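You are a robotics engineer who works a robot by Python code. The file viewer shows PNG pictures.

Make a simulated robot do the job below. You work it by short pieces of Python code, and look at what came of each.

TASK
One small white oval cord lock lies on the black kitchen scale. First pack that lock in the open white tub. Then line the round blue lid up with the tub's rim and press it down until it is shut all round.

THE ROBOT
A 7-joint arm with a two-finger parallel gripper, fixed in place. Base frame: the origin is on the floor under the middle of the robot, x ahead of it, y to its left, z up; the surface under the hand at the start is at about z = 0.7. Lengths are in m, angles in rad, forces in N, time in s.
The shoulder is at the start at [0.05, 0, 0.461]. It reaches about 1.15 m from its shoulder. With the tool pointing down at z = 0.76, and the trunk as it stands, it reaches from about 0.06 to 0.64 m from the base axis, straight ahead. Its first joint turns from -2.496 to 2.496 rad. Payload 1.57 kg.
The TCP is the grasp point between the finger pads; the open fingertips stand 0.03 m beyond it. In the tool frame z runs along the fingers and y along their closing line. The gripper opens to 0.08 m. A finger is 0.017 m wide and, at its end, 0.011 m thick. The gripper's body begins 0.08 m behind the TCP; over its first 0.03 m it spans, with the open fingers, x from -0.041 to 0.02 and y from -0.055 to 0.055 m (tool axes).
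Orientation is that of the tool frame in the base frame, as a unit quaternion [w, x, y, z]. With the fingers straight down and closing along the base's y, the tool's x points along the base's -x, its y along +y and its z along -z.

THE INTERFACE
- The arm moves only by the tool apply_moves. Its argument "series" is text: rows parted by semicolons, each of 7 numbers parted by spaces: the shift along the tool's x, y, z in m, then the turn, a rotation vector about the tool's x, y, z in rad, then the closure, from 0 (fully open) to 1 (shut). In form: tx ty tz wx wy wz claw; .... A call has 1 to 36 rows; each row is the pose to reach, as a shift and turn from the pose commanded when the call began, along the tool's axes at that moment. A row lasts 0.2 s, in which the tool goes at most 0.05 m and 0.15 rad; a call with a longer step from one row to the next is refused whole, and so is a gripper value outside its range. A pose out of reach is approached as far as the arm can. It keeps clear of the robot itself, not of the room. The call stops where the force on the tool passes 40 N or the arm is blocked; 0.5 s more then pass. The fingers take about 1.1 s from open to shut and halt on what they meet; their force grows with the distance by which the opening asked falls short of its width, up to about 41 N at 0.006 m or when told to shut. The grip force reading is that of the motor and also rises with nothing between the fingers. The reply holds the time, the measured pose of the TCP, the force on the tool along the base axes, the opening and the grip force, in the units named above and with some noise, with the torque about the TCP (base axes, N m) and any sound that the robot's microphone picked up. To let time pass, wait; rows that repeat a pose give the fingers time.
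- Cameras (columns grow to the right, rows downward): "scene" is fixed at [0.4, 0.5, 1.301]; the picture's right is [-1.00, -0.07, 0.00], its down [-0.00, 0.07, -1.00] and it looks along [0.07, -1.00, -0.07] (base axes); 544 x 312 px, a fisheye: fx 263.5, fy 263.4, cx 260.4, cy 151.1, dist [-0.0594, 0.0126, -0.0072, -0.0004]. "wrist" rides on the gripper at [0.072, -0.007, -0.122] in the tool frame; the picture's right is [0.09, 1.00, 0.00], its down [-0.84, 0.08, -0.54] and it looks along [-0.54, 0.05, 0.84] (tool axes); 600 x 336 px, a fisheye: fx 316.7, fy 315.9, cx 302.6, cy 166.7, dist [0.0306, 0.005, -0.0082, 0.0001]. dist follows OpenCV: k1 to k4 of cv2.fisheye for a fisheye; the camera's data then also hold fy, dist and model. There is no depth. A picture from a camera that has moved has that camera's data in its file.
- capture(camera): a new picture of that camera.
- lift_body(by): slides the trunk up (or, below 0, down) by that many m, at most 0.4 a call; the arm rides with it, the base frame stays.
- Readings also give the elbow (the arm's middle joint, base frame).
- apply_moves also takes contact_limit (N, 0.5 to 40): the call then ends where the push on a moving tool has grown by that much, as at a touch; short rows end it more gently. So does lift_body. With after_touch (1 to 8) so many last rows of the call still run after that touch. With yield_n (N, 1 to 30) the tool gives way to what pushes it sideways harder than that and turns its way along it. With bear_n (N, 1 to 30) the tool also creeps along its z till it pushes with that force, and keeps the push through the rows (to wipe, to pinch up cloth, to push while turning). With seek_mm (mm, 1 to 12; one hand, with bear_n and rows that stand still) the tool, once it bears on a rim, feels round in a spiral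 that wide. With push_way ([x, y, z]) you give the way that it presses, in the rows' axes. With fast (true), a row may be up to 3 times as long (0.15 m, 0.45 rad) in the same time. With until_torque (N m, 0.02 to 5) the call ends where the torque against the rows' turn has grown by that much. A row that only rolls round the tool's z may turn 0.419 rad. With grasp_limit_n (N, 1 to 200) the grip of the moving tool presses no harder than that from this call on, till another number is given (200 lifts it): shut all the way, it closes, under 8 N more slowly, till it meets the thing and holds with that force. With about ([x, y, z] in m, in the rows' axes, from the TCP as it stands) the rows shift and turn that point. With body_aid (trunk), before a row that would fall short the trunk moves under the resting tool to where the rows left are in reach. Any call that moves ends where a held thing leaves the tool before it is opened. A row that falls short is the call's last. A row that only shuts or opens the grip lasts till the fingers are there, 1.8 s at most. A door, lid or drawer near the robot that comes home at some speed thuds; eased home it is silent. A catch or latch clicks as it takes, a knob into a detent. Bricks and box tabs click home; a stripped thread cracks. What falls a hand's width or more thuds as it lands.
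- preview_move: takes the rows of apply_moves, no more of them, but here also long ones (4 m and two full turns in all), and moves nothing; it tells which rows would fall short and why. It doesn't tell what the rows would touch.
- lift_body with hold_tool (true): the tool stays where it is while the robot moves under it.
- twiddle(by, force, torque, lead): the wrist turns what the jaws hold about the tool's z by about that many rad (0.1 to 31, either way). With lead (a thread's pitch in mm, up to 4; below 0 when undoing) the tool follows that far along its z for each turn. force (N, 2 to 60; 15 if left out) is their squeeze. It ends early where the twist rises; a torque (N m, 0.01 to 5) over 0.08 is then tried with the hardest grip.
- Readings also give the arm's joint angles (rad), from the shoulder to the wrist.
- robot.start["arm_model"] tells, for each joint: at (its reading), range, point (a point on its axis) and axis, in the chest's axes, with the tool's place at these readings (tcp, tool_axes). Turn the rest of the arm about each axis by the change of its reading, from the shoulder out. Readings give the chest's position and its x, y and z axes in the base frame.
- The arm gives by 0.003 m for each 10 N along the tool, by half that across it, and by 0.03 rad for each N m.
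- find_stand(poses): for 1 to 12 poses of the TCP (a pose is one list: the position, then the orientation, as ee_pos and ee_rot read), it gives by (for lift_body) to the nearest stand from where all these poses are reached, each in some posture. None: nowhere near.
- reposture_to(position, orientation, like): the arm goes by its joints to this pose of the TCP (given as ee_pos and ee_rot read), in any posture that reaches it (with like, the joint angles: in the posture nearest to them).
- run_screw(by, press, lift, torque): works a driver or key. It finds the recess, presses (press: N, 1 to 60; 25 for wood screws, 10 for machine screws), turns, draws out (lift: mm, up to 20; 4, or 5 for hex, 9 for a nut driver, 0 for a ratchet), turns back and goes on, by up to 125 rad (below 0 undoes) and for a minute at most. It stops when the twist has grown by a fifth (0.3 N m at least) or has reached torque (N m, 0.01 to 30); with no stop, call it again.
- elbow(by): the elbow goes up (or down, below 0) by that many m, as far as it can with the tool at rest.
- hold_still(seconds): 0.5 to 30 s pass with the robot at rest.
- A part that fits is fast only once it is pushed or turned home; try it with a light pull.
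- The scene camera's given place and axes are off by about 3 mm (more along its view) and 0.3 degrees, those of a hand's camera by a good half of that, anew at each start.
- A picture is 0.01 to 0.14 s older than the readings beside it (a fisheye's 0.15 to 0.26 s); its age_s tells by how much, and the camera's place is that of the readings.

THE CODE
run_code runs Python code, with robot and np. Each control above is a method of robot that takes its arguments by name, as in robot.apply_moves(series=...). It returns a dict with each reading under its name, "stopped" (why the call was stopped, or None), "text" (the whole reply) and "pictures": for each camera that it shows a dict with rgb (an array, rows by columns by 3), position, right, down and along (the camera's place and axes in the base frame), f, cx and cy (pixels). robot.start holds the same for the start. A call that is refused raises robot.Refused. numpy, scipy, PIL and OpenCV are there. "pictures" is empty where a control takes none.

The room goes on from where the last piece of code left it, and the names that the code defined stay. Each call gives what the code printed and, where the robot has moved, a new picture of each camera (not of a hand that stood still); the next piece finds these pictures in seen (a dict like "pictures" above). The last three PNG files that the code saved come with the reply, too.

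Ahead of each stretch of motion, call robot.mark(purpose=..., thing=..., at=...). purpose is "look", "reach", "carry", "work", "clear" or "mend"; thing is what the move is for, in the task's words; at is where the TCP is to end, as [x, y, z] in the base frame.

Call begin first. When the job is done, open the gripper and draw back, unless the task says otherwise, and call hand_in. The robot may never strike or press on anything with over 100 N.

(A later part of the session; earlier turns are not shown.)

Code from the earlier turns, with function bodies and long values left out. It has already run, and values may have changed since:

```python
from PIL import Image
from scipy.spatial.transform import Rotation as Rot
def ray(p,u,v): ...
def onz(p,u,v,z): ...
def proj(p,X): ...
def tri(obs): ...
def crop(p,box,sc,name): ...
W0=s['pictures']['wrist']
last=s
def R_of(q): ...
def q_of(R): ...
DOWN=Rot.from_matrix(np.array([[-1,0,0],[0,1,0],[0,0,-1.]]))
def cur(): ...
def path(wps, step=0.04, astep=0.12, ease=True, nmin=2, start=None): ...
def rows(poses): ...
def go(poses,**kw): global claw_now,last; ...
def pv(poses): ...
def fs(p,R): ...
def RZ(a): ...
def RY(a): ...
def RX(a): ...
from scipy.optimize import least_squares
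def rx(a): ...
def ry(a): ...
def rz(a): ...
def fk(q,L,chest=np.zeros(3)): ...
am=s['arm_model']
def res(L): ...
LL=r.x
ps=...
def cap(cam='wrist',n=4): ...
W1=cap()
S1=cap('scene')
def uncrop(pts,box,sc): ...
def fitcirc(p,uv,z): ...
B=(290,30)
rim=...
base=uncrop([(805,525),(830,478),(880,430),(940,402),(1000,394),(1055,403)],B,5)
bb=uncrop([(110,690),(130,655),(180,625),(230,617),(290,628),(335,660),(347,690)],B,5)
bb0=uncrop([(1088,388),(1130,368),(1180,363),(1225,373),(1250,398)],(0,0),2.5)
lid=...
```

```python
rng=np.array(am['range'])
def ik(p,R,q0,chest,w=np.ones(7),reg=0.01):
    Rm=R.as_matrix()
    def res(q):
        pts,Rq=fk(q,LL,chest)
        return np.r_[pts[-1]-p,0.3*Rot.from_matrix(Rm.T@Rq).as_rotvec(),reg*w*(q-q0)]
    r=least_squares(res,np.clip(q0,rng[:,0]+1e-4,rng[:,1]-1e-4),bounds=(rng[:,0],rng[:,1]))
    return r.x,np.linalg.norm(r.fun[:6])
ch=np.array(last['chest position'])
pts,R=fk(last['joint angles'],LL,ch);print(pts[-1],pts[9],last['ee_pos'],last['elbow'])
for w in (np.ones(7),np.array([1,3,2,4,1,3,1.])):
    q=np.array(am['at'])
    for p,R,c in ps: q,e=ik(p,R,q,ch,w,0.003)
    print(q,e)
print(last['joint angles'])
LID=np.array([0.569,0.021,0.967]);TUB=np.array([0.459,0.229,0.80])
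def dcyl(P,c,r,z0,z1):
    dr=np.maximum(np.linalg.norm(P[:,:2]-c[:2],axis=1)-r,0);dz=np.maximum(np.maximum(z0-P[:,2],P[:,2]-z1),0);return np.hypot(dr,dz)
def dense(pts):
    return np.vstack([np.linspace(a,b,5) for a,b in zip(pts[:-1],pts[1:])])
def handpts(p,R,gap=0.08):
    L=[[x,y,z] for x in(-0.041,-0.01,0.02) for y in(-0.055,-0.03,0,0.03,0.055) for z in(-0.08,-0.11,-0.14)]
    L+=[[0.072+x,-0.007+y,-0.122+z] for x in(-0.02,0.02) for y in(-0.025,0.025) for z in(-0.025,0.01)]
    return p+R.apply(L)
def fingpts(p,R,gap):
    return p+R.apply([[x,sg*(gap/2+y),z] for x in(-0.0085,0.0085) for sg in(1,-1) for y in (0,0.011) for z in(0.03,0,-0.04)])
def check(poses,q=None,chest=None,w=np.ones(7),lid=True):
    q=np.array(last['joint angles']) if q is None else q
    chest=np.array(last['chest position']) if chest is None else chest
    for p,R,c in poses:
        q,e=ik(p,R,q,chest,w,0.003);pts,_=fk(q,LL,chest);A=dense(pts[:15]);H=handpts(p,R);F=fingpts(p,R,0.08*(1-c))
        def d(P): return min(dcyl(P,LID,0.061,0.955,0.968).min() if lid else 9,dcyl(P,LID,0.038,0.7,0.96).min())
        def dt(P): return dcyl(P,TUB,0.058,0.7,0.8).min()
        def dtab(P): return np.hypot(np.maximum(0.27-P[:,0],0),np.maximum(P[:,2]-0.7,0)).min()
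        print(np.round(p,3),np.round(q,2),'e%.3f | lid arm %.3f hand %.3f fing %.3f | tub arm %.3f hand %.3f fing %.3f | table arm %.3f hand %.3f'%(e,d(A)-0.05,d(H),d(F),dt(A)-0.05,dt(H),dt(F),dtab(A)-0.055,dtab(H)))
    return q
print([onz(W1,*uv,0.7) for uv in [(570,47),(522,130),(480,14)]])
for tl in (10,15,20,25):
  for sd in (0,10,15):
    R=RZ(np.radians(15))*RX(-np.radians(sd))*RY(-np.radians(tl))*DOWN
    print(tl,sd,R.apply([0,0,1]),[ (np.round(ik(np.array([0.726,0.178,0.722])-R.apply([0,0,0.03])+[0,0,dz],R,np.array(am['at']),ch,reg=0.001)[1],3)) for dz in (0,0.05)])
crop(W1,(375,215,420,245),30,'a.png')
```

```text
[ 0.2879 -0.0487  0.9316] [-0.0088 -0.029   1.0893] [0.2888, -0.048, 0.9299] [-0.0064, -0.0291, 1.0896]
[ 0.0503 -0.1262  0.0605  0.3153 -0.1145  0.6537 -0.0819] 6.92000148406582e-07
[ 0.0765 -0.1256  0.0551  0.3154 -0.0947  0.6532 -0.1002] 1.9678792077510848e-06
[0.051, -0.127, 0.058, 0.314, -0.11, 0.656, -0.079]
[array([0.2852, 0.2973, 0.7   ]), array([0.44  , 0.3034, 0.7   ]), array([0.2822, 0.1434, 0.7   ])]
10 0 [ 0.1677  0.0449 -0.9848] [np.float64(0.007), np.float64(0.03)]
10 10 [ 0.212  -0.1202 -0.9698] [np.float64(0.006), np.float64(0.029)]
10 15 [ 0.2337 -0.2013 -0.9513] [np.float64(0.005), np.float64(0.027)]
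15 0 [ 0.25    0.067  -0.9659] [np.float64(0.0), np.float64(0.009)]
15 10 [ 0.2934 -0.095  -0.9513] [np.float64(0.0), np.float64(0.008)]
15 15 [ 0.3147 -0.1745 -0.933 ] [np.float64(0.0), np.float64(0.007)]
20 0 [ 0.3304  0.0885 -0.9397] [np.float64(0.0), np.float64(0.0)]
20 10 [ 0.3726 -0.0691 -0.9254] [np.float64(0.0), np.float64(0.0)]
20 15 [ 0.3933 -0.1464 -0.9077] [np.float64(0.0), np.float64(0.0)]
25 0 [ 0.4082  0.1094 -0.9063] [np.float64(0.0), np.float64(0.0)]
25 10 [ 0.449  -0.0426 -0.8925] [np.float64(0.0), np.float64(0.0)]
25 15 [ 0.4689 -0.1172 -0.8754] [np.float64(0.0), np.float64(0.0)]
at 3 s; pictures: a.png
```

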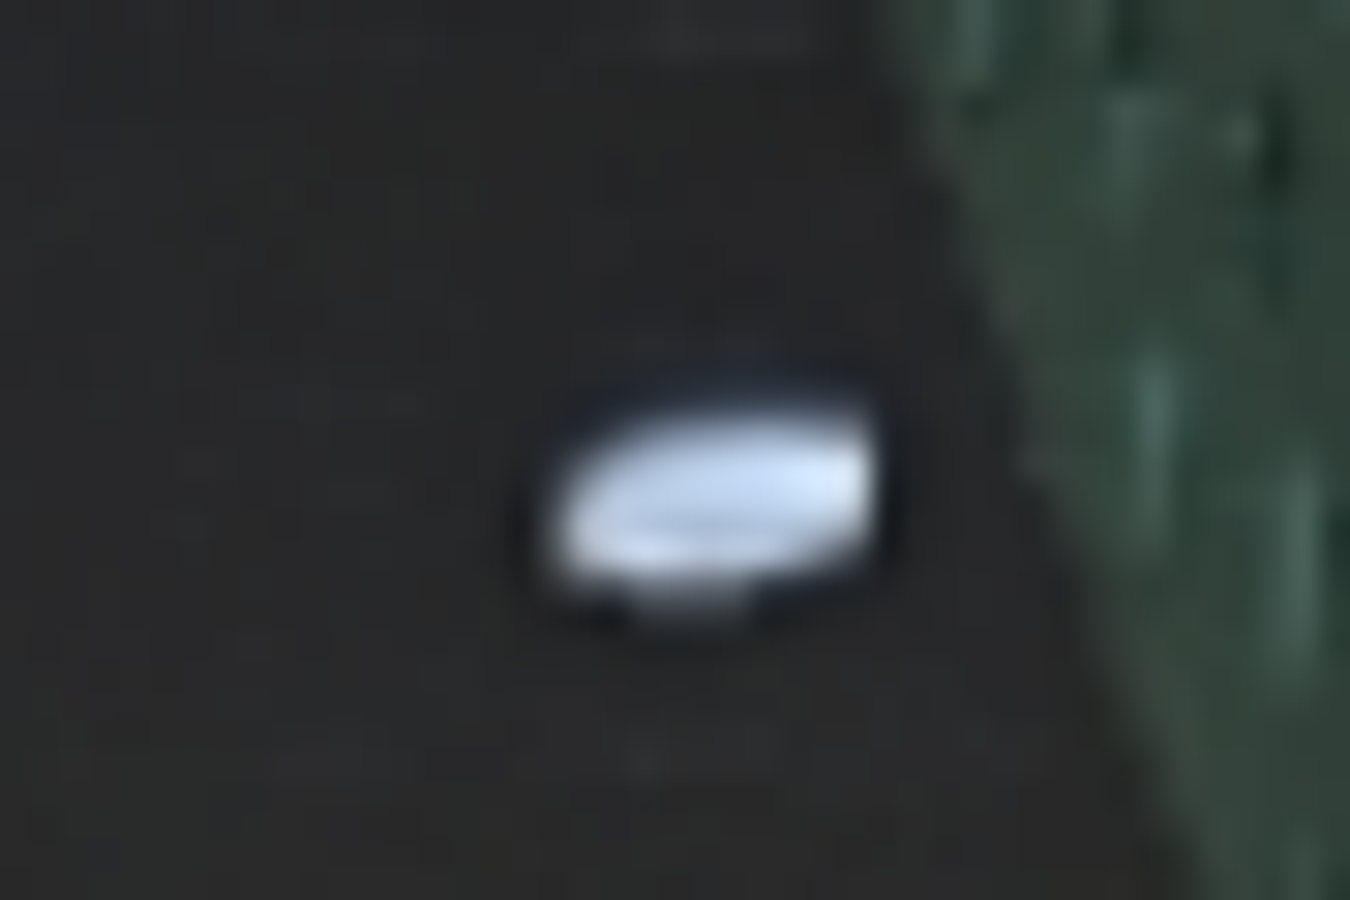

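```python
def ori(head,tilt,roll=0): return RZ(np.radians(head))*RY(-np.radians(tilt))*DOWN*RZ(np.radians(roll))
LOCK=np.array([0.726,0.178,0.722])
for head in (15,-15):
    Rg=ori(head,22);g=LOCK-Rg.apply([0,0,0.028])
    ps=path([([0.33,0.10,0.92],ori(10,18),0.1),([0.45,0.20,0.885],ori(head*.5+7,20),0.3),([0.58,0.215,0.86],Rg,0.45),(g+[-0.03,0.008,0.06],Rg,0.45),(g,Rg,0.45)])
    print(head);check(ps)
```

```text
15
[ 0.29  -0.033  0.93 ] [ 0.03 -0.13  0.04  0.32 -0.08  0.65 -0.07] e0.000 | lid arm 0.240 hand 0.210 fing 0.209 | tub arm 0.345 hand 0.296 fing 0.227 | table arm 0.166 hand 0.301
[ 0.294 -0.001  0.929] [-0.01 -0.13  0.01  0.32 -0.01  0.65 -0.05] e0.000 | lid arm 0.233 hand 0.205 fing 0.207 | tub arm 0.327 hand 0.278 fing 0.204 | table arm 0.166 hand 0.300
[0.304 0.038 0.926] [-0.06 -0.12 -0.03  0.32  0.07  0.64 -0.02] e0.000 | lid arm 0.222 hand 0.191 fing 0.191 | tub arm 0.303 hand 0.257 fing 0.174 | table arm 0.166 hand 0.297
[0.318 0.074 0.923] [-0.11 -0.11 -0.06  0.32  0.13  0.63  0.  ] e0.000 | lid arm 0.212 hand 0.173 fing 0.176 | tub arm 0.281 hand 0.238 fing 0.147 | table arm 0.166 hand 0.293
[0.333 0.106 0.919] [-0.15 -0.09 -0.08  0.31  0.18  0.62  0.03] e0.000 | lid arm 0.202 hand 0.159 fing 0.166 | tub arm 0.261 hand 0.223 fing 0.123 | table arm 0.166 hand 0.289
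[0.356 0.136 0.912] [-0.18 -0.07 -0.11  0.3   0.23  0.61  0.05] e0.000 | lid arm 0.189 hand 0.143 fing 0.154 | tub arm 0.238 hand 0.207 fing 0.099 | table arm 0.166 hand 0.282
[0.386 0.165 0.903] [-0.2  -0.05 -0.12  0.29  0.26  0.59  0.07] e0.000 | lid arm 0.172 hand 0.125 fing 0.144 | tub arm 0.214 hand 0.187 fing 0.077 | table arm 0.166 hand 0.272
[0.42  0.188 0.893] [-0.21 -0.02 -0.13  0.28  0.27  0.57  0.08] e0.000 | lid arm 0.154 hand 0.111 fing 0.133 | tub arm 0.193 hand 0.166 fing 0.062 | table arm 0.166 hand 0.262
[0.454 0.201 0.884] [-0.21  0.01 -0.13  0.27  0.27  0.56  0.09] e0.000 | lid arm 0.135 hand 0.097 fing 0.122 | tub arm 0.180 hand 0.152 fing 0.053 | table arm 0.165 hand 0.252
[0.491 0.207 0.877] [-0.19  0.04 -0.13  0.25  0.26  0.55  0.09] e0.000 | lid arm 0.115 hand 0.085 fing 0.113 | tub arm 0.172 hand 0.145 fing 0.046 | table arm 0.157 hand 0.245
[0.531 0.212 0.871] [-0.18  0.07 -0.13  0.22  0.25  0.55  0.09] e0.000 | lid arm 0.097 hand 0.079 fing 0.109 | tub arm 0.165 hand 0.138 fing 0.041 | table arm 0.146 hand 0.238
[0.57  0.215 0.863] [-0.16  0.1  -0.12  0.19  0.23  0.55  0.09] e0.000 | lid arm 0.082 hand 0.071 fing 0.112 | tub arm 0.156 hand 0.129 fing 0.059 | table arm 0.132 hand 0.229
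[0.607 0.211 0.851] [-0.14  0.14 -0.12  0.16  0.21  0.56  0.08] e0.000 | lid arm 0.068 hand 0.059 fing 0.117 | tub arm 0.149 hand 0.121 fing 0.088 | table arm 0.117 hand 0.218
[0.644 0.199 0.836] [-0.11  0.17 -0.11  0.14  0.19  0.56  0.06] e0.000 | lid arm 0.054 hand 0.048 fing 0.115 | tub arm 0.146 hand 0.107 fing 0.116 | table arm 0.101 hand 0.203
[0.676 0.186 0.817] [-0.1   0.2  -0.1   0.12  0.17  0.55  0.03] e0.000 | lid arm 0.044 hand 0.050 fing 0.120 | tub arm 0.146 hand 0.099 fing 0.139 | table arm 0.086 hand 0.183
[0.699 0.18  0.79 ] [-0.09  0.21 -0.1   0.13  0.17  0.53  0.01] e0.000 | lid arm 0.034 hand 0.054 fing 0.130 | tub arm 0.141 hand 0.093 fing 0.154 | table arm 0.078 hand 0.157
[0.711 0.176 0.762] [-0.08  0.22 -0.1   0.15  0.17  0.5  -0.  ] e0.000 | lid arm 0.019 hand 0.051 fing 0.136 | tub arm 0.133 hand 0.090 fing 0.165 | table arm 0.076 hand 0.129
[0.716 0.175 0.748] [-0.08  0.22 -0.1   0.16  0.17  0.49 -0.01] e0.000 | lid arm 0.011 hand 0.051 fing 0.139 | tub arm 0.129 hand 0.090 fing 0.170 | table arm 0.076 hand 0.115
-15
[ 0.29  -0.033  0.93 ] [ 0.03 -0.13  0.04  0.32 -0.08  0.65 -0.07] e0.000 | lid arm 0.240 hand 0.210 fing 0.209 | tub arm 0.346 hand 0.296 fing 0.228 | table arm 0.166 hand 0.301
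[ 0.294 -0.001  0.929] [-0.02 -0.13  0.02  0.32 -0.02  0.65 -0.06] e0.000 | lid arm 0.233 hand 0.205 fing 0.208 | tub arm 0.328 hand 0.279 fing 0.204 | table arm 0.166 hand 0.300
[0.304 0.038 0.926] [-0.07 -0.12 -0.02  0.32  0.06  0.64 -0.04] e0.000 | lid arm 0.222 hand 0.190 fing 0.190 | tub arm 0.304 hand 0.257 fing 0.175 | table arm 0.166 hand 0.297
[0.318 0.074 0.923] [-0.11 -0.11 -0.05  0.32  0.13  0.63 -0.01] e0.000 | lid arm 0.211 hand 0.173 fing 0.175 | tub arm 0.281 hand 0.239 fing 0.147 | table arm 0.166 hand 0.293
[0.333 0.105 0.919] [-0.15 -0.09 -0.08  0.31  0.18  0.62  0.03] e0.000 | lid arm 0.202 hand 0.159 fing 0.166 | tub arm 0.261 hand 0.223 fing 0.123 | table arm 0.166 hand 0.289
[0.355 0.136 0.913] [-0.16 -0.08 -0.12  0.3   0.24  0.61  0.09] e0.000 | lid arm 0.191 hand 0.145 fing 0.156 | tub arm 0.238 hand 0.206 fing 0.098 | table arm 0.166 hand 0.282
[0.385 0.165 0.903] [-0.17 -0.05 -0.15  0.29  0.28  0.6   0.18] e0.000 | lid arm 0.176 hand 0.130 fing 0.147 | tub arm 0.213 hand 0.185 fing 0.075 | table arm 0.166 hand 0.272
[0.419 0.188 0.893] [-0.16 -0.02 -0.18  0.27  0.3   0.59  0.26] e0.000 | lid arm 0.162 hand 0.116 fing 0.139 | tub arm 0.193 hand 0.165 fing 0.062 | table arm 0.166 hand 0.262
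[0.453 0.201 0.884] [-0.14  0.01 -0.19  0.25  0.31  0.58  0.34] e0.000 | lid arm 0.146 hand 0.102 fing 0.129 | tub arm 0.180 hand 0.153 fing 0.053 | table arm 0.164 hand 0.253
[0.49  0.207 0.877] [-0.1   0.04 -0.21  0.22  0.3   0.58  0.44] e0.000 | lid arm 0.131 hand 0.089 fing 0.120 | tub arm 0.172 hand 0.145 fing 0.046 | table arm 0.155 hand 0.245
[0.53  0.212 0.871] [-0.06  0.08 -0.22  0.18  0.28  0.6   0.56] e0.000 | lid arm 0.119 hand 0.081 fing 0.115 | tub arm 0.165 hand 0.138 fing 0.045 | table arm 0.141 hand 0.238
[0.569 0.215 0.863] [-0.03  0.12 -0.23  0.13  0.24  0.61  0.64] e0.000 | lid arm 0.110 hand 0.078 fing 0.116 | tub arm 0.157 hand 0.130 fing 0.064 | table arm 0.123 hand 0.230
[0.606 0.212 0.852] [-0.    0.16 -0.23  0.09  0.21  0.63  0.65] e0.000 | lid arm 0.099 hand 0.079 fing 0.120 | tub arm 0.148 hand 0.121 fing 0.094 | table arm 0.103 hand 0.218
[0.644 0.202 0.836] [ 0.02  0.2  -0.22  0.06  0.17  0.63  0.65] e0.000 | lid arm 0.087 hand 0.080 fing 0.124 | tub arm 0.144 hand 0.106 fing 0.124 | table arm 0.082 hand 0.203
[0.676 0.192 0.817] [ 0.04  0.24 -0.22  0.04  0.13  0.63  0.64] e0.000 | lid arm 0.082 hand 0.078 fing 0.126 | tub arm 0.134 hand 0.093 fing 0.148 | table arm 0.063 hand 0.183
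[0.699 0.185 0.79 ] [ 0.06  0.25 -0.22  0.04  0.12  0.61  0.63] e0.000 | lid arm 0.069 hand 0.088 fing 0.132 | tub arm 0.119 hand 0.083 fing 0.164 | table arm 0.056 hand 0.157
[0.711 0.182 0.762] [ 0.06  0.25 -0.23  0.07  0.13  0.57  0.62] e0.000 | lid arm 0.058 hand 0.102 fing 0.137 | tub arm 0.113 hand 0.078 fing 0.175 | table arm 0.057 hand 0.129
[0.716 0.181 0.748] [ 0.06  0.24 -0.23  0.09  0.13  0.55  0.62] e0.000 | lid arm 0.054 hand 0.102 fing 0.139 | tub arm 0.110 hand 0.078 fing 0.180 | table arm 0.059 hand 0.115
at 3 s; pictures: none, as the robot has not moved
```

```python
Rg=ori(-8,22)
ps=path([([0.33,0.10,0.92],ori(8,18),0.1),([0.45,0.20,0.885],ori(2,20),0.3),([0.58,0.21,0.855],Rg,0.45),([0.665,0.19,0.815],Rg,0.45)])
txt=robot.preview_move(series=rows(ps))['text'];print(txt)
if 'every row' in txt:
    robot.mark(purpose="reach",thing="small white oval cord lock",at=[0.665,0.19,0.815])
    r=go(ps);W2=cap();crop(W2,(150,0,450,260),4,'a.png')
```

```text
every row is in reach
t: 7.8
ee_pos: [0.6605, 0.1916, 0.8183]
ee_rot: [0.19, 0.065, 0.98, -0.014]
force: [0.3, 0.6, 0.4]
torque: [-0.03, 0.0, 0.01]
finger_gap: 0.0449
grip_force: 0.1
joint angles: [-0.22, 0.19, -0.089, 0.129, -0.024, 0.567, 0.469]
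elbow: [0.342, 0.1223, 1.008]
joints allow a turn about the tool's z of: [2.443, -3.491]
trunk travel left (down, up): [-0.181, 0.029]
chest position: [0.001, 0.0029, 0.5476]
chest axes: [[1.0, 0.0, -0.0019], [0.0, 1.0, -0.0019], [0.0019, 0.0019, 1.0]]
at 8 s; pictures: scene, wrist, a.png
```

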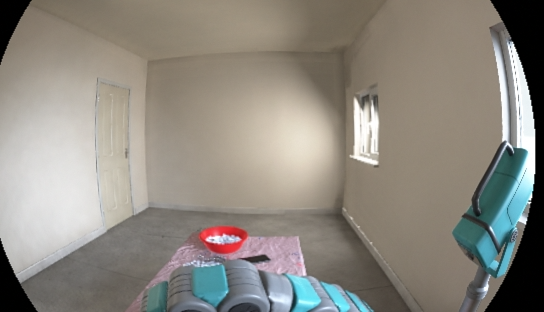

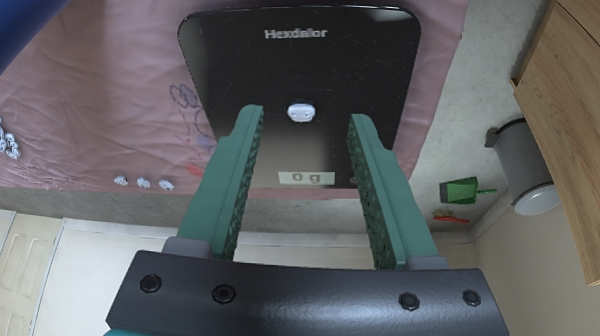

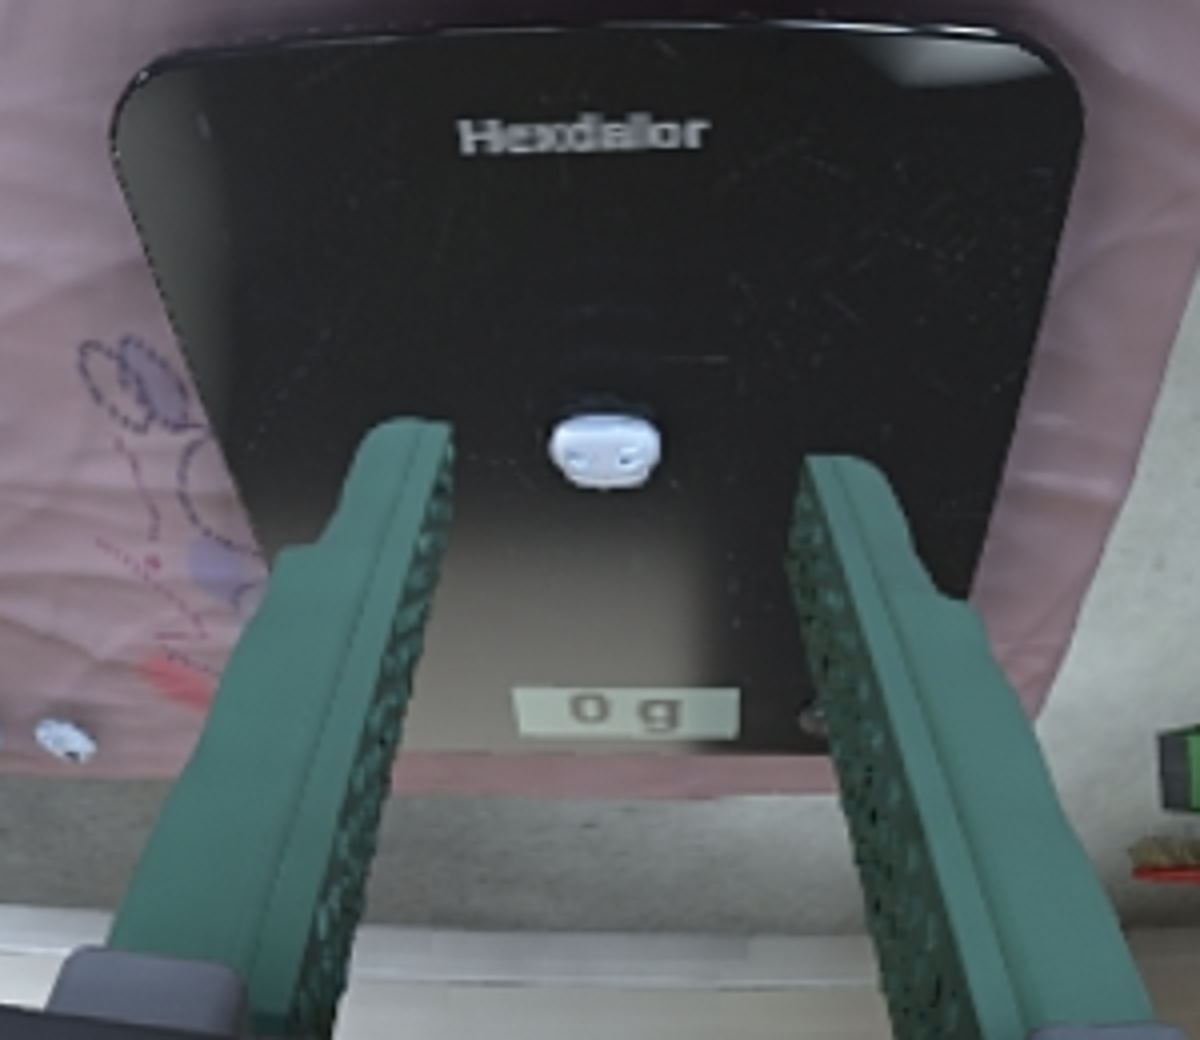

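```python
crop(W2,(276,90,326,130),24,'a.png')
def blob(p,box,th=130):
    g=p['rgb'][box[1]:box[3],box[0]:box[2]].mean(2)>th
    from scipy import ndimage as ni
    g=ni.binary_fill_holes(g);yy,xx=np.nonzero(g);return xx.mean()+box[0],yy.mean()+box[1]
b1=blob(W1,(390,225,406,237));b2=blob(W2,(280,95,322,128));print(b1,b2)
X,e=tri([(W1,*b1),(W2,*b2)]);print(X,e)
print('display',tri([(W1,290+468/5-.5,30+1107/5-.5),(W2,150+628/4-.5,712/4-.5)]))
print('loose lock',tri([(W1,290+60/5-.5,30+1101/5-.5),(W2,150+66/4-.5,740/4-.5)]))
for z in (0.715,0.72,0.725):
    print(z,'edge',onz(W2,250,8,z),onz(W2,350,6,z),onz(W1,290+480/5-.5,30+873/5-.5,z),'side',onz(W2,150+135/4,230/4,z),onz(W2,150+240/4,500/4,z),onz(W1,290+388/5-.5,30+915/5-.5,z))
print(onz(W2,287,111,X[2]),onz(W2,315,111,X[2]))
p,R=cur()
print(proj(W2,p+R.apply([[0.0085,-0.02245,0.03],[0.0085,0.02245,0.03],[-0.0085,0.02245,0.03]])),uncrop([(453,424),(806,457),(785,540)],(150,0),4))
pts,_=fk(last['joint angles'],LL,np.array(last['chest position']));print(dcyl(dense(pts[:15]),LID,0.061,0.955,0.968).min()-0.05)
```

```text
(np.float64(398.5581395348837), np.float64(231.11627906976744)) (np.float64(300.98971722365036), np.float64(112.04113110539845))
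[0.7362 0.1828 0.7149] [array([-0.2,  0.2]), array([ 0.2, -0.5])]
display (array([0.8455, 0.183 , 0.7087]), [array([-0.1,  0.1]), array([ 0. , -0.2])])
loose lock (array([ 0.883 , -0.0084,  0.6972]), [array([-0.1,  0.3]), array([ 0.1, -0.5])])
0.715 edge [0.6399 0.1547 0.715 ] [0.6405 0.2182 0.715 ] [0.6381 0.1239 0.715 ] side [0.6752 0.098  0.715 ] [0.7507 0.0989 0.715 ] [0.6691 0.0973 0.715 ]
0.72 edge [0.6375 0.1559 0.72  ] [0.6381 0.2177 0.72  ] [0.6308 0.121  0.72  ] side [0.6718 0.1007 0.72  ] [0.7454 0.1016 0.72  ] [0.6613 0.0948 0.72  ]
0.725 edge [0.6351 0.1571 0.725 ] [0.6356 0.2172 0.725 ] [0.6235 0.1182 0.725 ] side [0.6685 0.1034 0.725 ] [0.74   0.1043 0.725 ] [0.6536 0.0924 0.725 ]
[0.7354 0.1709 0.7149] [0.7356 0.1943 0.7149]
[[260.957  107.1863]
 [347.6543 114.6583]
 [342.6658 143.1182]] [[262.75 105.5 ]
 [351.   113.75]
 [345.75 134.5 ]]
0.07019604487249771
at 8 s; pictures: a.png
```

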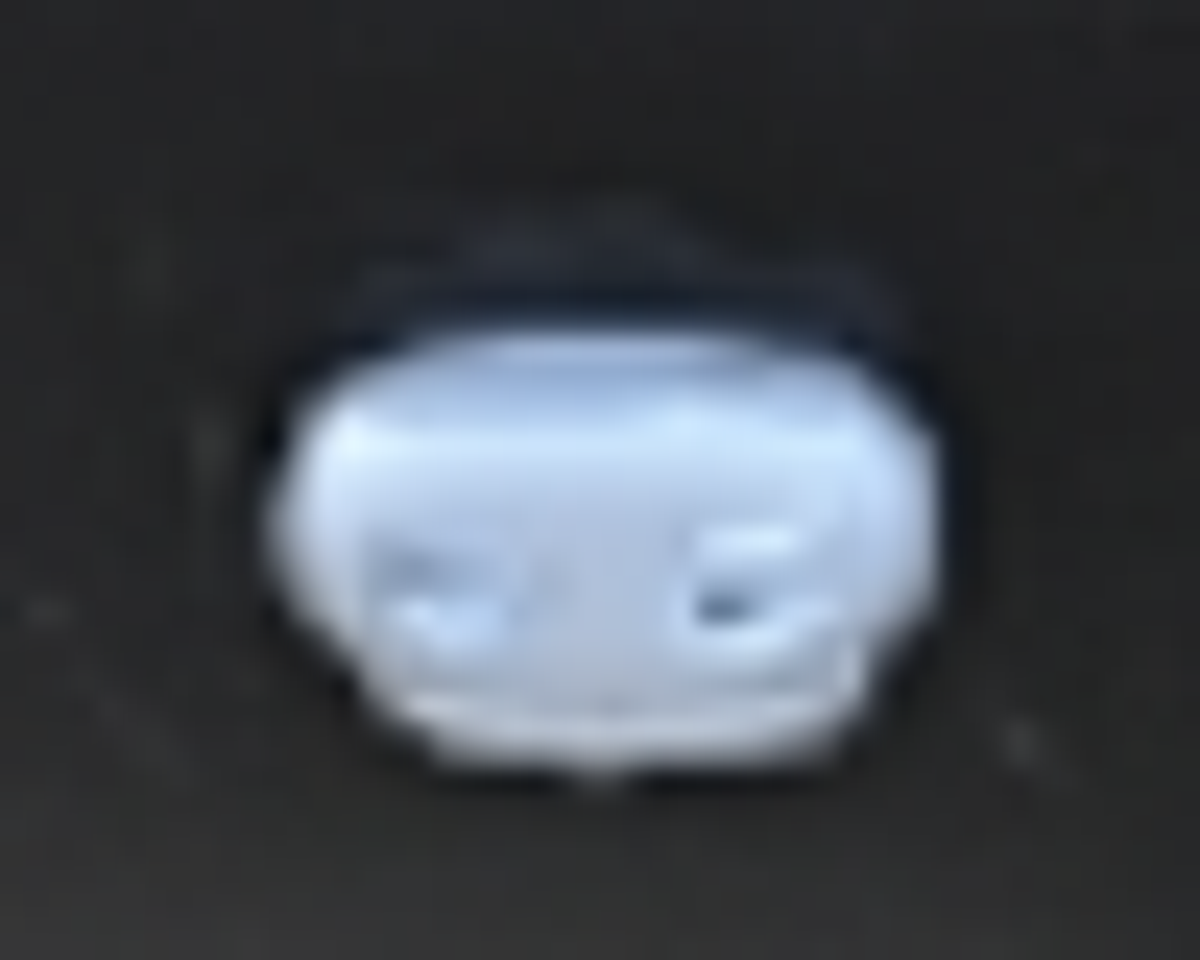

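```python
LOCK=np.array([0.7355,0.1825,0.716])
Rg=ori(-1,19);g=LOCK-Rg.apply([0.003,0.001,0.027]);pre=g-Rg.apply([0,0,0.022])
ps=path([(pre,Rg,0.45)],step=0.03);check(ps+[(g,Rg,0.45)])
txt=robot.preview_move(series=rows(ps+[(g,Rg,0.45)]))['text'];print(txt)
if 'every row' in txt:
    robot.mark(purpose="reach",thing="small white oval cord lock",at=g.tolist())
    r=go(ps);W3=cap();crop(W3,(230,50,380,170),8,'a.png');print(pre)
```

```text
[0.667 0.191 0.812] [-0.22  0.2  -0.09  0.13 -0.02  0.56  0.45] e0.000 | lid arm 0.070 hand 0.068 fing 0.119 | tub arm 0.134 hand 0.087 fing 0.139 | table arm 0.087 hand 0.179
[0.682 0.188 0.799] [-0.21  0.21 -0.08  0.12 -0.02  0.56  0.41] e0.000 | lid arm 0.069 hand 0.072 fing 0.124 | tub arm 0.133 hand 0.082 fing 0.149 | table arm 0.080 hand 0.167
[0.701 0.185 0.782] [-0.21  0.23 -0.07  0.1  -0.02  0.57  0.36] e0.000 | lid arm 0.062 hand 0.083 fing 0.133 | tub arm 0.136 hand 0.084 fing 0.165 | table arm 0.067 hand 0.150
[0.716 0.183 0.769] [-0.2   0.25 -0.06  0.09 -0.02  0.57  0.33] e0.000 | lid arm 0.045 hand 0.095 fing 0.142 | tub arm 0.122 hand 0.089 fing 0.179 | table arm 0.057 hand 0.138
[0.722 0.182 0.763] [-0.2   0.26 -0.06  0.08 -0.02  0.57  0.31] e0.000 | lid arm 0.038 hand 0.094 fing 0.146 | tub arm 0.114 hand 0.093 fing 0.185 | table arm 0.052 hand 0.132
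[0.73  0.182 0.743] [-0.2   0.26 -0.06  0.1  -0.02  0.55  0.31] e0.000 | lid arm 0.030 hand 0.095 fing 0.151 | tub arm 0.110 hand 0.094 fing 0.192 | table arm 0.052 hand 0.112
every row is in reach
t: 9.2
ee_pos: [0.724, 0.1804, 0.7596]
ee_rot: [0.165, 0.013, 0.986, -0.003]
force: [-0.3, 0.9, -0.1]
torque: [-0.02, 0.01, 0.02]
finger_gap: 0.0449
grip_force: 0.1
joint angles: [-0.201, 0.257, -0.059, 0.087, -0.019, 0.567, 0.318]
elbow: [0.4149, 0.1099, 0.9599]
joints allow a turn about the tool's z of: [2.618, -3.491]
trunk travel left (down, up): [-0.181, 0.029]
chest position: [0.0014, 0.0028, 0.5476]
chest axes: [[1.0, 0.0, -0.0025], [0.0, 1.0, -0.0018], [0.0025, 0.0018, 1.0]]
[0.7224 0.1817 0.7633]
at 9 s; pictures: scene, wrist, a.png
```

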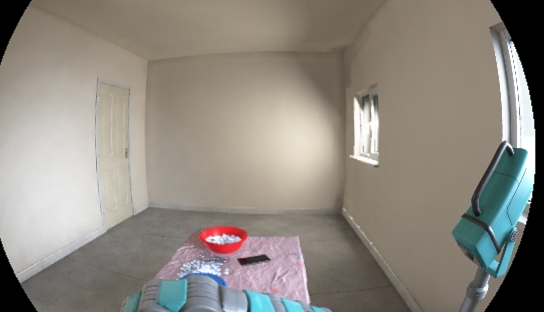

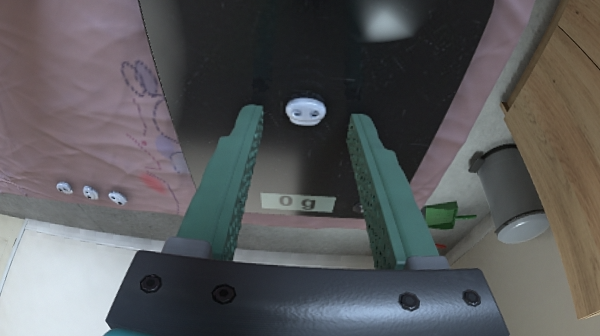

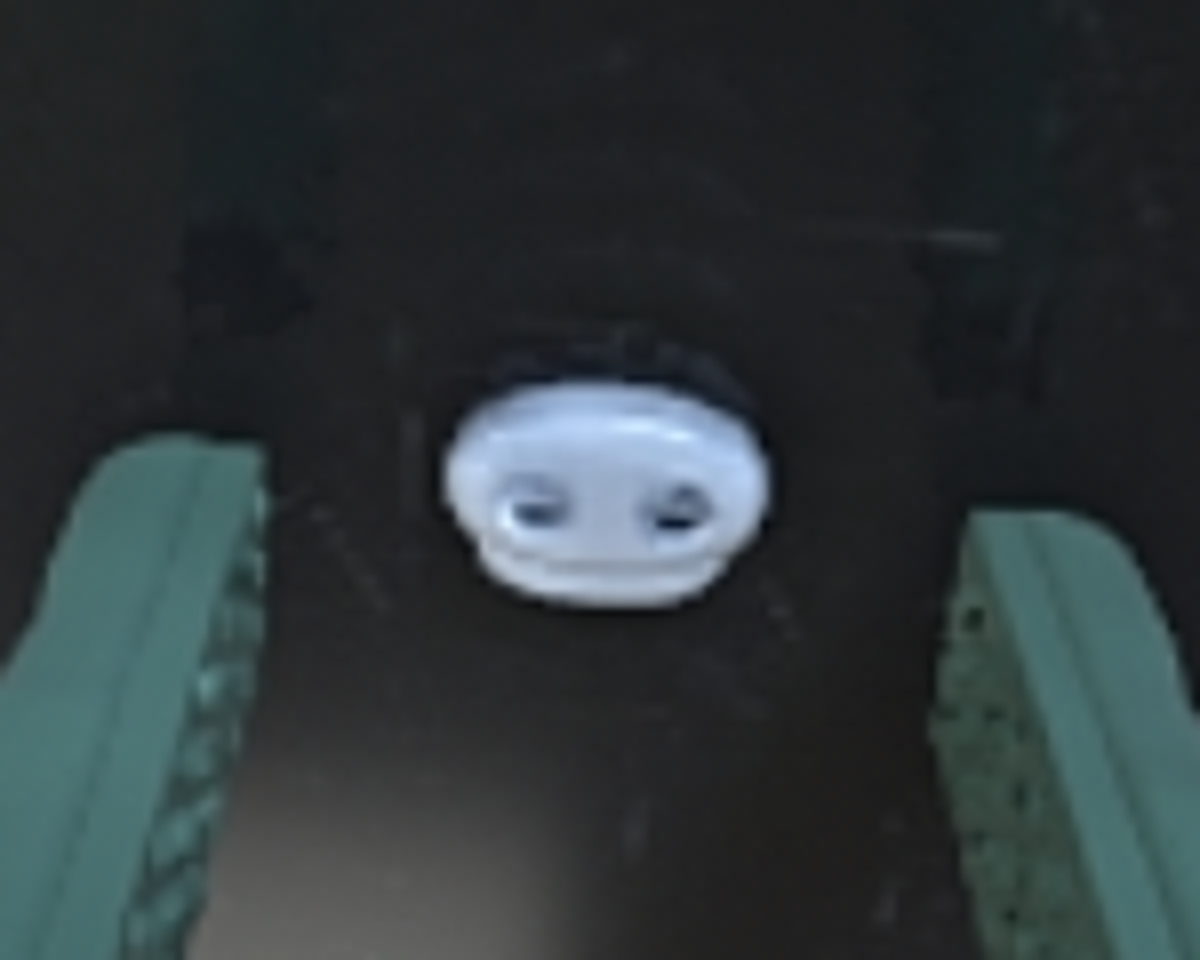

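```python
b3=blob(W3,(280,92,332,130));print(b3)
print(tri([(W1,*b1),(W2,*b2),(W3,*b3)]),tri([(W2,*b2),(W3,*b3)]))
e3=uncrop([(445,468),(769,492)],(230,50),8);e2=uncrop([(272,520),(942,520)],(276,90),24)
for i in (0,1): print(tri([(W2,*e2[i]),(W3,*e3[i])]))
print('scratch',tri([(W2,150+728/4-.5,359/4-.5),(W3,230+1000/8-.5,50+241/8-.5)]))
for z in (0.712,0.716,0.72):
    print(z,[onz(W2,*e,z) for e in e2],[onz(W3,*e,z) for e in e3])
p,R=cur();print('tips',p+R.apply([[0.0085,-0.02245,0.03],[0.0085,0.02245,0.03]]))
for z in (0.708,0.711,0.714,0.717):
    T=p+R.apply([[0.0085,-0.02245,0.03],[-0.005,-0.02245,0.03],[0.0085,0.02245,0.03],[-0.005,0.02245,0.03]]);T[:,2]=2*z-T[:,2];print(z,((proj(W3,T)+[2.5,-1.3]+.5-[230,50])*8).round().tolist())
a=W3['rgb'][50:170,230:380].astype(float);Image.fromarray(np.clip((a-20)*6,0,255).astype(np.uint8)).resize((1200,960),Image.BICUBIC).save('a.png')
```

```text
(np.float64(305.25), np.float64(111.06042654028437))
(array([0.7377, 0.1825, 0.7147]), [array([-0.5,  0.4]), array([-0. ,  0.6]), array([ 1.8, -2.3])]) (array([0.7493, 0.1817, 0.703 ]), [array([0.3, 0.6]), array([-0.4, -0.9])])
(array([0.7491, 0.169 , 0.7017]), [array([0.3, 0.4]), array([-0.4, -0.7])])
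(array([0.7451, 0.1941, 0.7062]), [array([0.3, 0.6]), array([-0.4, -0.9])])
scratch (array([0.7219, 0.2082, 0.7036]), [array([0.2, 0.4]), array([-0.3, -0.6])])
0.712 [array([0.7384, 0.1703, 0.712 ]), array([0.7387, 0.194 , 0.712 ])] [array([0.7406, 0.1697, 0.712 ]), array([0.7408, 0.1937, 0.712 ])]
0.716 [array([0.7345, 0.1709, 0.716 ]), array([0.7347, 0.1941, 0.716 ])] [array([0.737 , 0.1699, 0.716 ]), array([0.7372, 0.1932, 0.716 ])]
0.72 [array([0.7305, 0.1715, 0.72  ]), array([0.7307, 0.1942, 0.72  ])] [array([0.7335, 0.1701, 0.72  ]), array([0.7337, 0.1927, 0.72  ])]
tips [[0.7251 0.1579 0.7285]
 [0.7263 0.2027 0.7284]]
0.708 [[338.0, 91.0], [340.0, 192.0], [920.0, 145.0], [890.0, 242.0]]
0.711 [[329.0, 134.0], [332.0, 235.0], [924.0, 189.0], [894.0, 286.0]]
0.714 [[320.0, 180.0], [324.0, 281.0], [930.0, 236.0], [898.0, 332.0]]
0.717 [[311.0, 228.0], [315.0, 328.0], [935.0, 285.0], [902.0, 381.0]]
at 9 s; pictures: a.png
```

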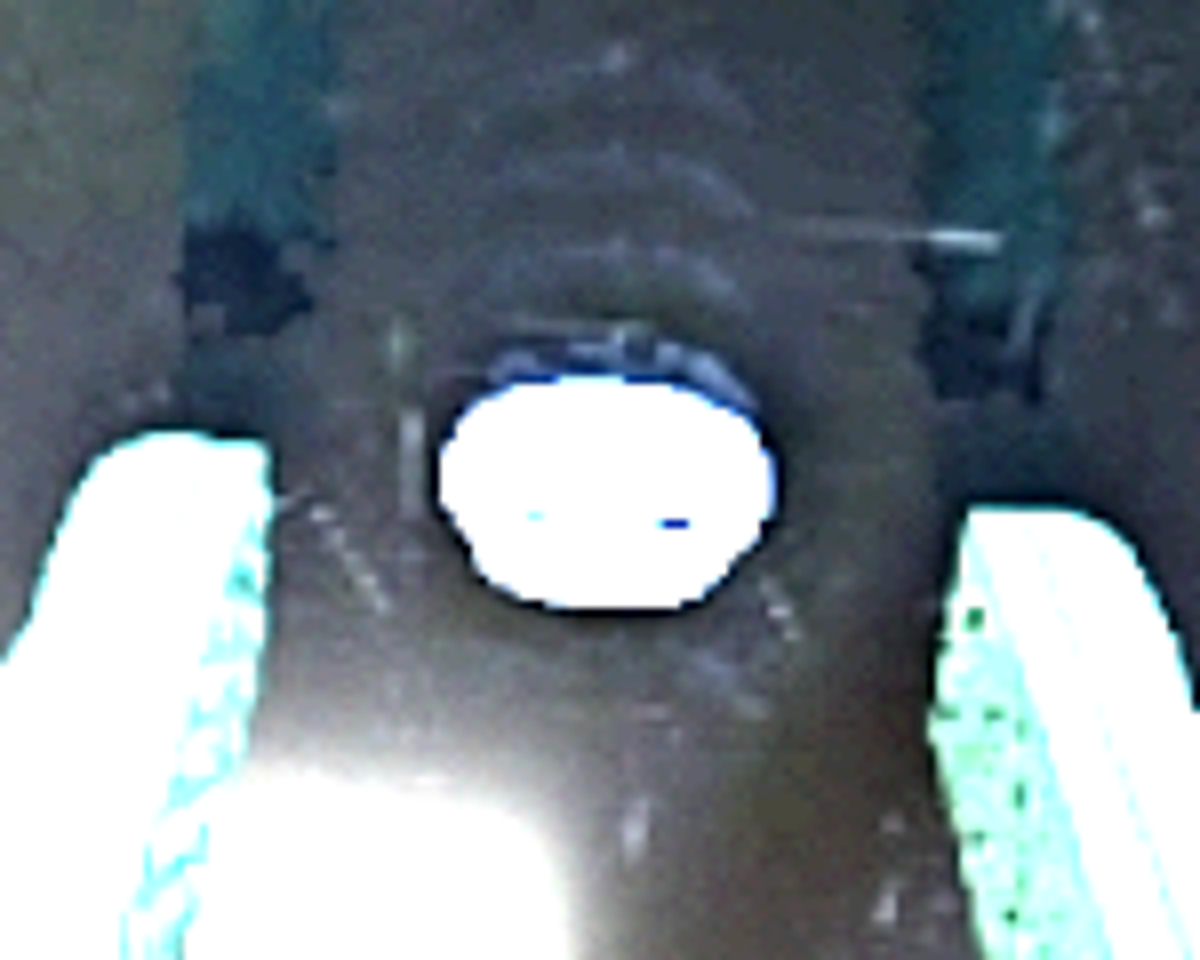

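```python
p,R=cur();g=p+[0.0023,0,-0.0103]
robot.mark(purpose="reach",thing="small white oval cord lock",at=g.tolist())
r=go([(p+(g-p)*f,R,0.45+0.13*f) for f in (0.4,0.75,1)],contact_limit=3.0);W4=cap();crop(W4,(230,50,380,170),8,'a.png');print(g)
```

```text
t: 10.2
ee_pos: [0.7271, 0.1807, 0.7507]
ee_rot: [0.166, 0.013, 0.986, -0.004]
force: [-0.3, -0.4, -0.2]
torque: [-0.01, 0.0, 0.02]
finger_gap: 0.0335
grip_force: 0.1
joint angles: [-0.201, 0.258, -0.059, 0.093, -0.019, 0.559, 0.319]
elbow: [0.414, 0.1127, 0.9547]
joints allow a turn about the tool's z of: [2.618, -3.491]
trunk travel left (down, up): [-0.181, 0.029]
chest position: [0.0013, 0.0028, 0.5476]
chest axes: [[1.0, 0.0, -0.0024], [0.0, 1.0, -0.0019], [0.0024, 0.0019, 1.0]]
[0.7263 0.1804 0.7493]
at 10 s; pictures: scene, wrist, a.png
```

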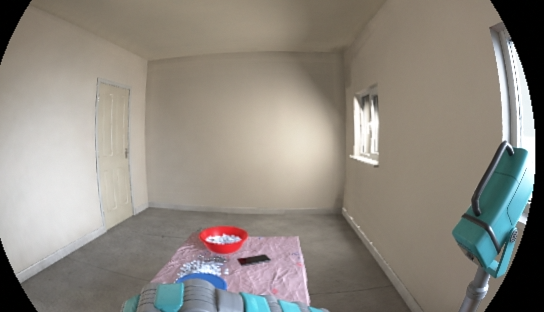

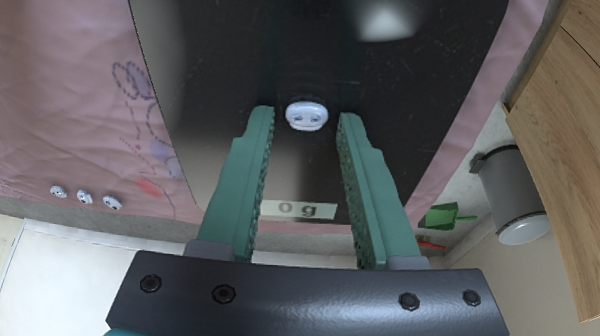

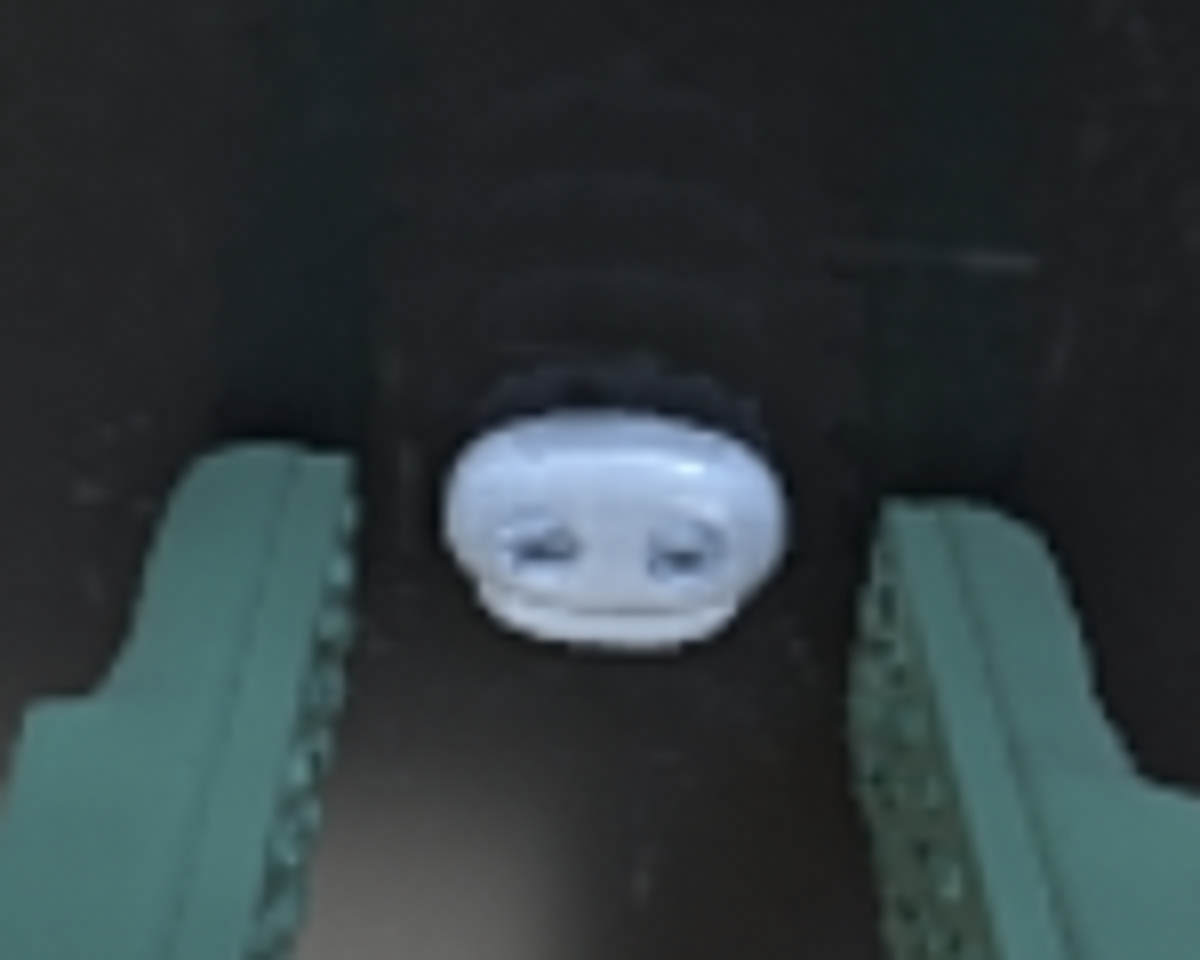

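```python
W4=cap(n=8)
p,R=cur();print('tips',p+R.apply([[0.0085,-0.01675,0.03],[0.0085,0.01675,0.03]]))
for z in (0.713,0.715,0.717,0.719):
    T=p+R.apply([[0.0085,-0.01675,0.03],[-0.005,-0.01675,0.03],[0.0085,0.01675,0.03],[-0.005,0.01675,0.03]]);T[:,2]=2*z-T[:,2];print(z,((proj(W4,T)+[2.5,-1.3]+.5-[230,50])*8).round().tolist())
e4=uncrop([(444,508),(786,522)],(230,50),8)
for z in (0.718,0.7215): print([onz(W4,*(e-[2.5,-1.3]),z) for e in e4])
a=W4['rgb'][50:170,230:380].astype(float);Image.fromarray(np.clip((a-15)*6,0,255).astype(np.uint8)).resize((1200,960),Image.BICUBIC).save('a.png')
```

```text
tips [[0.7284 0.1638 0.7196]
 [0.7293 0.1973 0.7195]]
0.713 [[371.0, 329.0], [373.0, 427.0], [857.0, 374.0], [828.0, 468.0]]
0.715 [[366.0, 366.0], [368.0, 463.0], [860.0, 411.0], [829.0, 505.0]]
0.717 [[360.0, 404.0], [362.0, 500.0], [862.0, 449.0], [831.0, 542.0]]
0.719 [[354.0, 443.0], [357.0, 538.0], [864.0, 489.0], [833.0, 581.0]]
[array([0.7341, 0.1698, 0.718 ]), array([0.7332, 0.1926, 0.718 ])]
[array([0.7309, 0.17  , 0.7215]), array([0.73  , 0.1921, 0.7215])]
at 10 s; pictures: a.png
```

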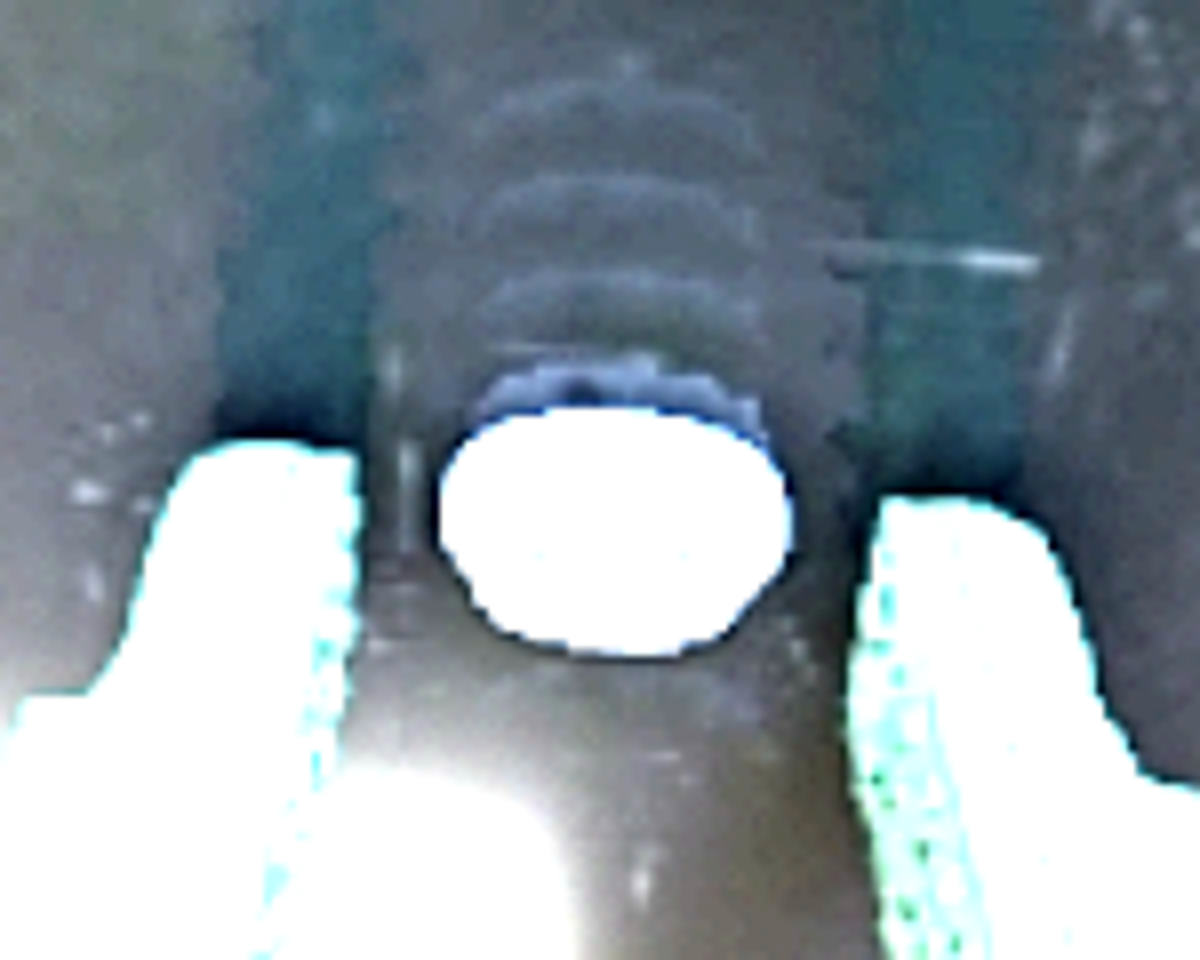

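```python
p,R=cur();g=p+[-0.0018,0.0003,-0.0022]
robot.mark(purpose="reach",thing="small white oval cord lock",at=g.tolist())
r=go([(g,R,0.58),(g,R,1.0)],grasp_limit_n=12);W5=cap();crop(W5,(230,50,380,170),8,'a.png');print(g)
```

```text
t: 11.7
ee_pos: [0.7262, 0.1808, 0.7489]
ee_rot: [0.164, 0.012, 0.986, -0.003]
force: [1.3, 1.2, 3.1]
torque: [0.07, -0.03, -0.01]
finger_gap: 0.021
grip_force: 8.7
joint angles: [-0.201, 0.255, -0.059, 0.098, -0.017, 0.555, 0.319]
elbow: [0.4125, 0.1135, 0.9575]
joints allow a turn about the tool's z of: [2.618, -3.491]
trunk travel left (down, up): [-0.181, 0.029]
chest position: [0.0012, 0.0028, 0.5477]
chest axes: [[1.0, 0.0002, -0.0021], [-0.0002, 1.0, -0.0018], [0.0021, 0.0018, 1.0]]
[0.7253 0.181  0.7485]
at 12 s; pictures: scene, wrist, a.png
```

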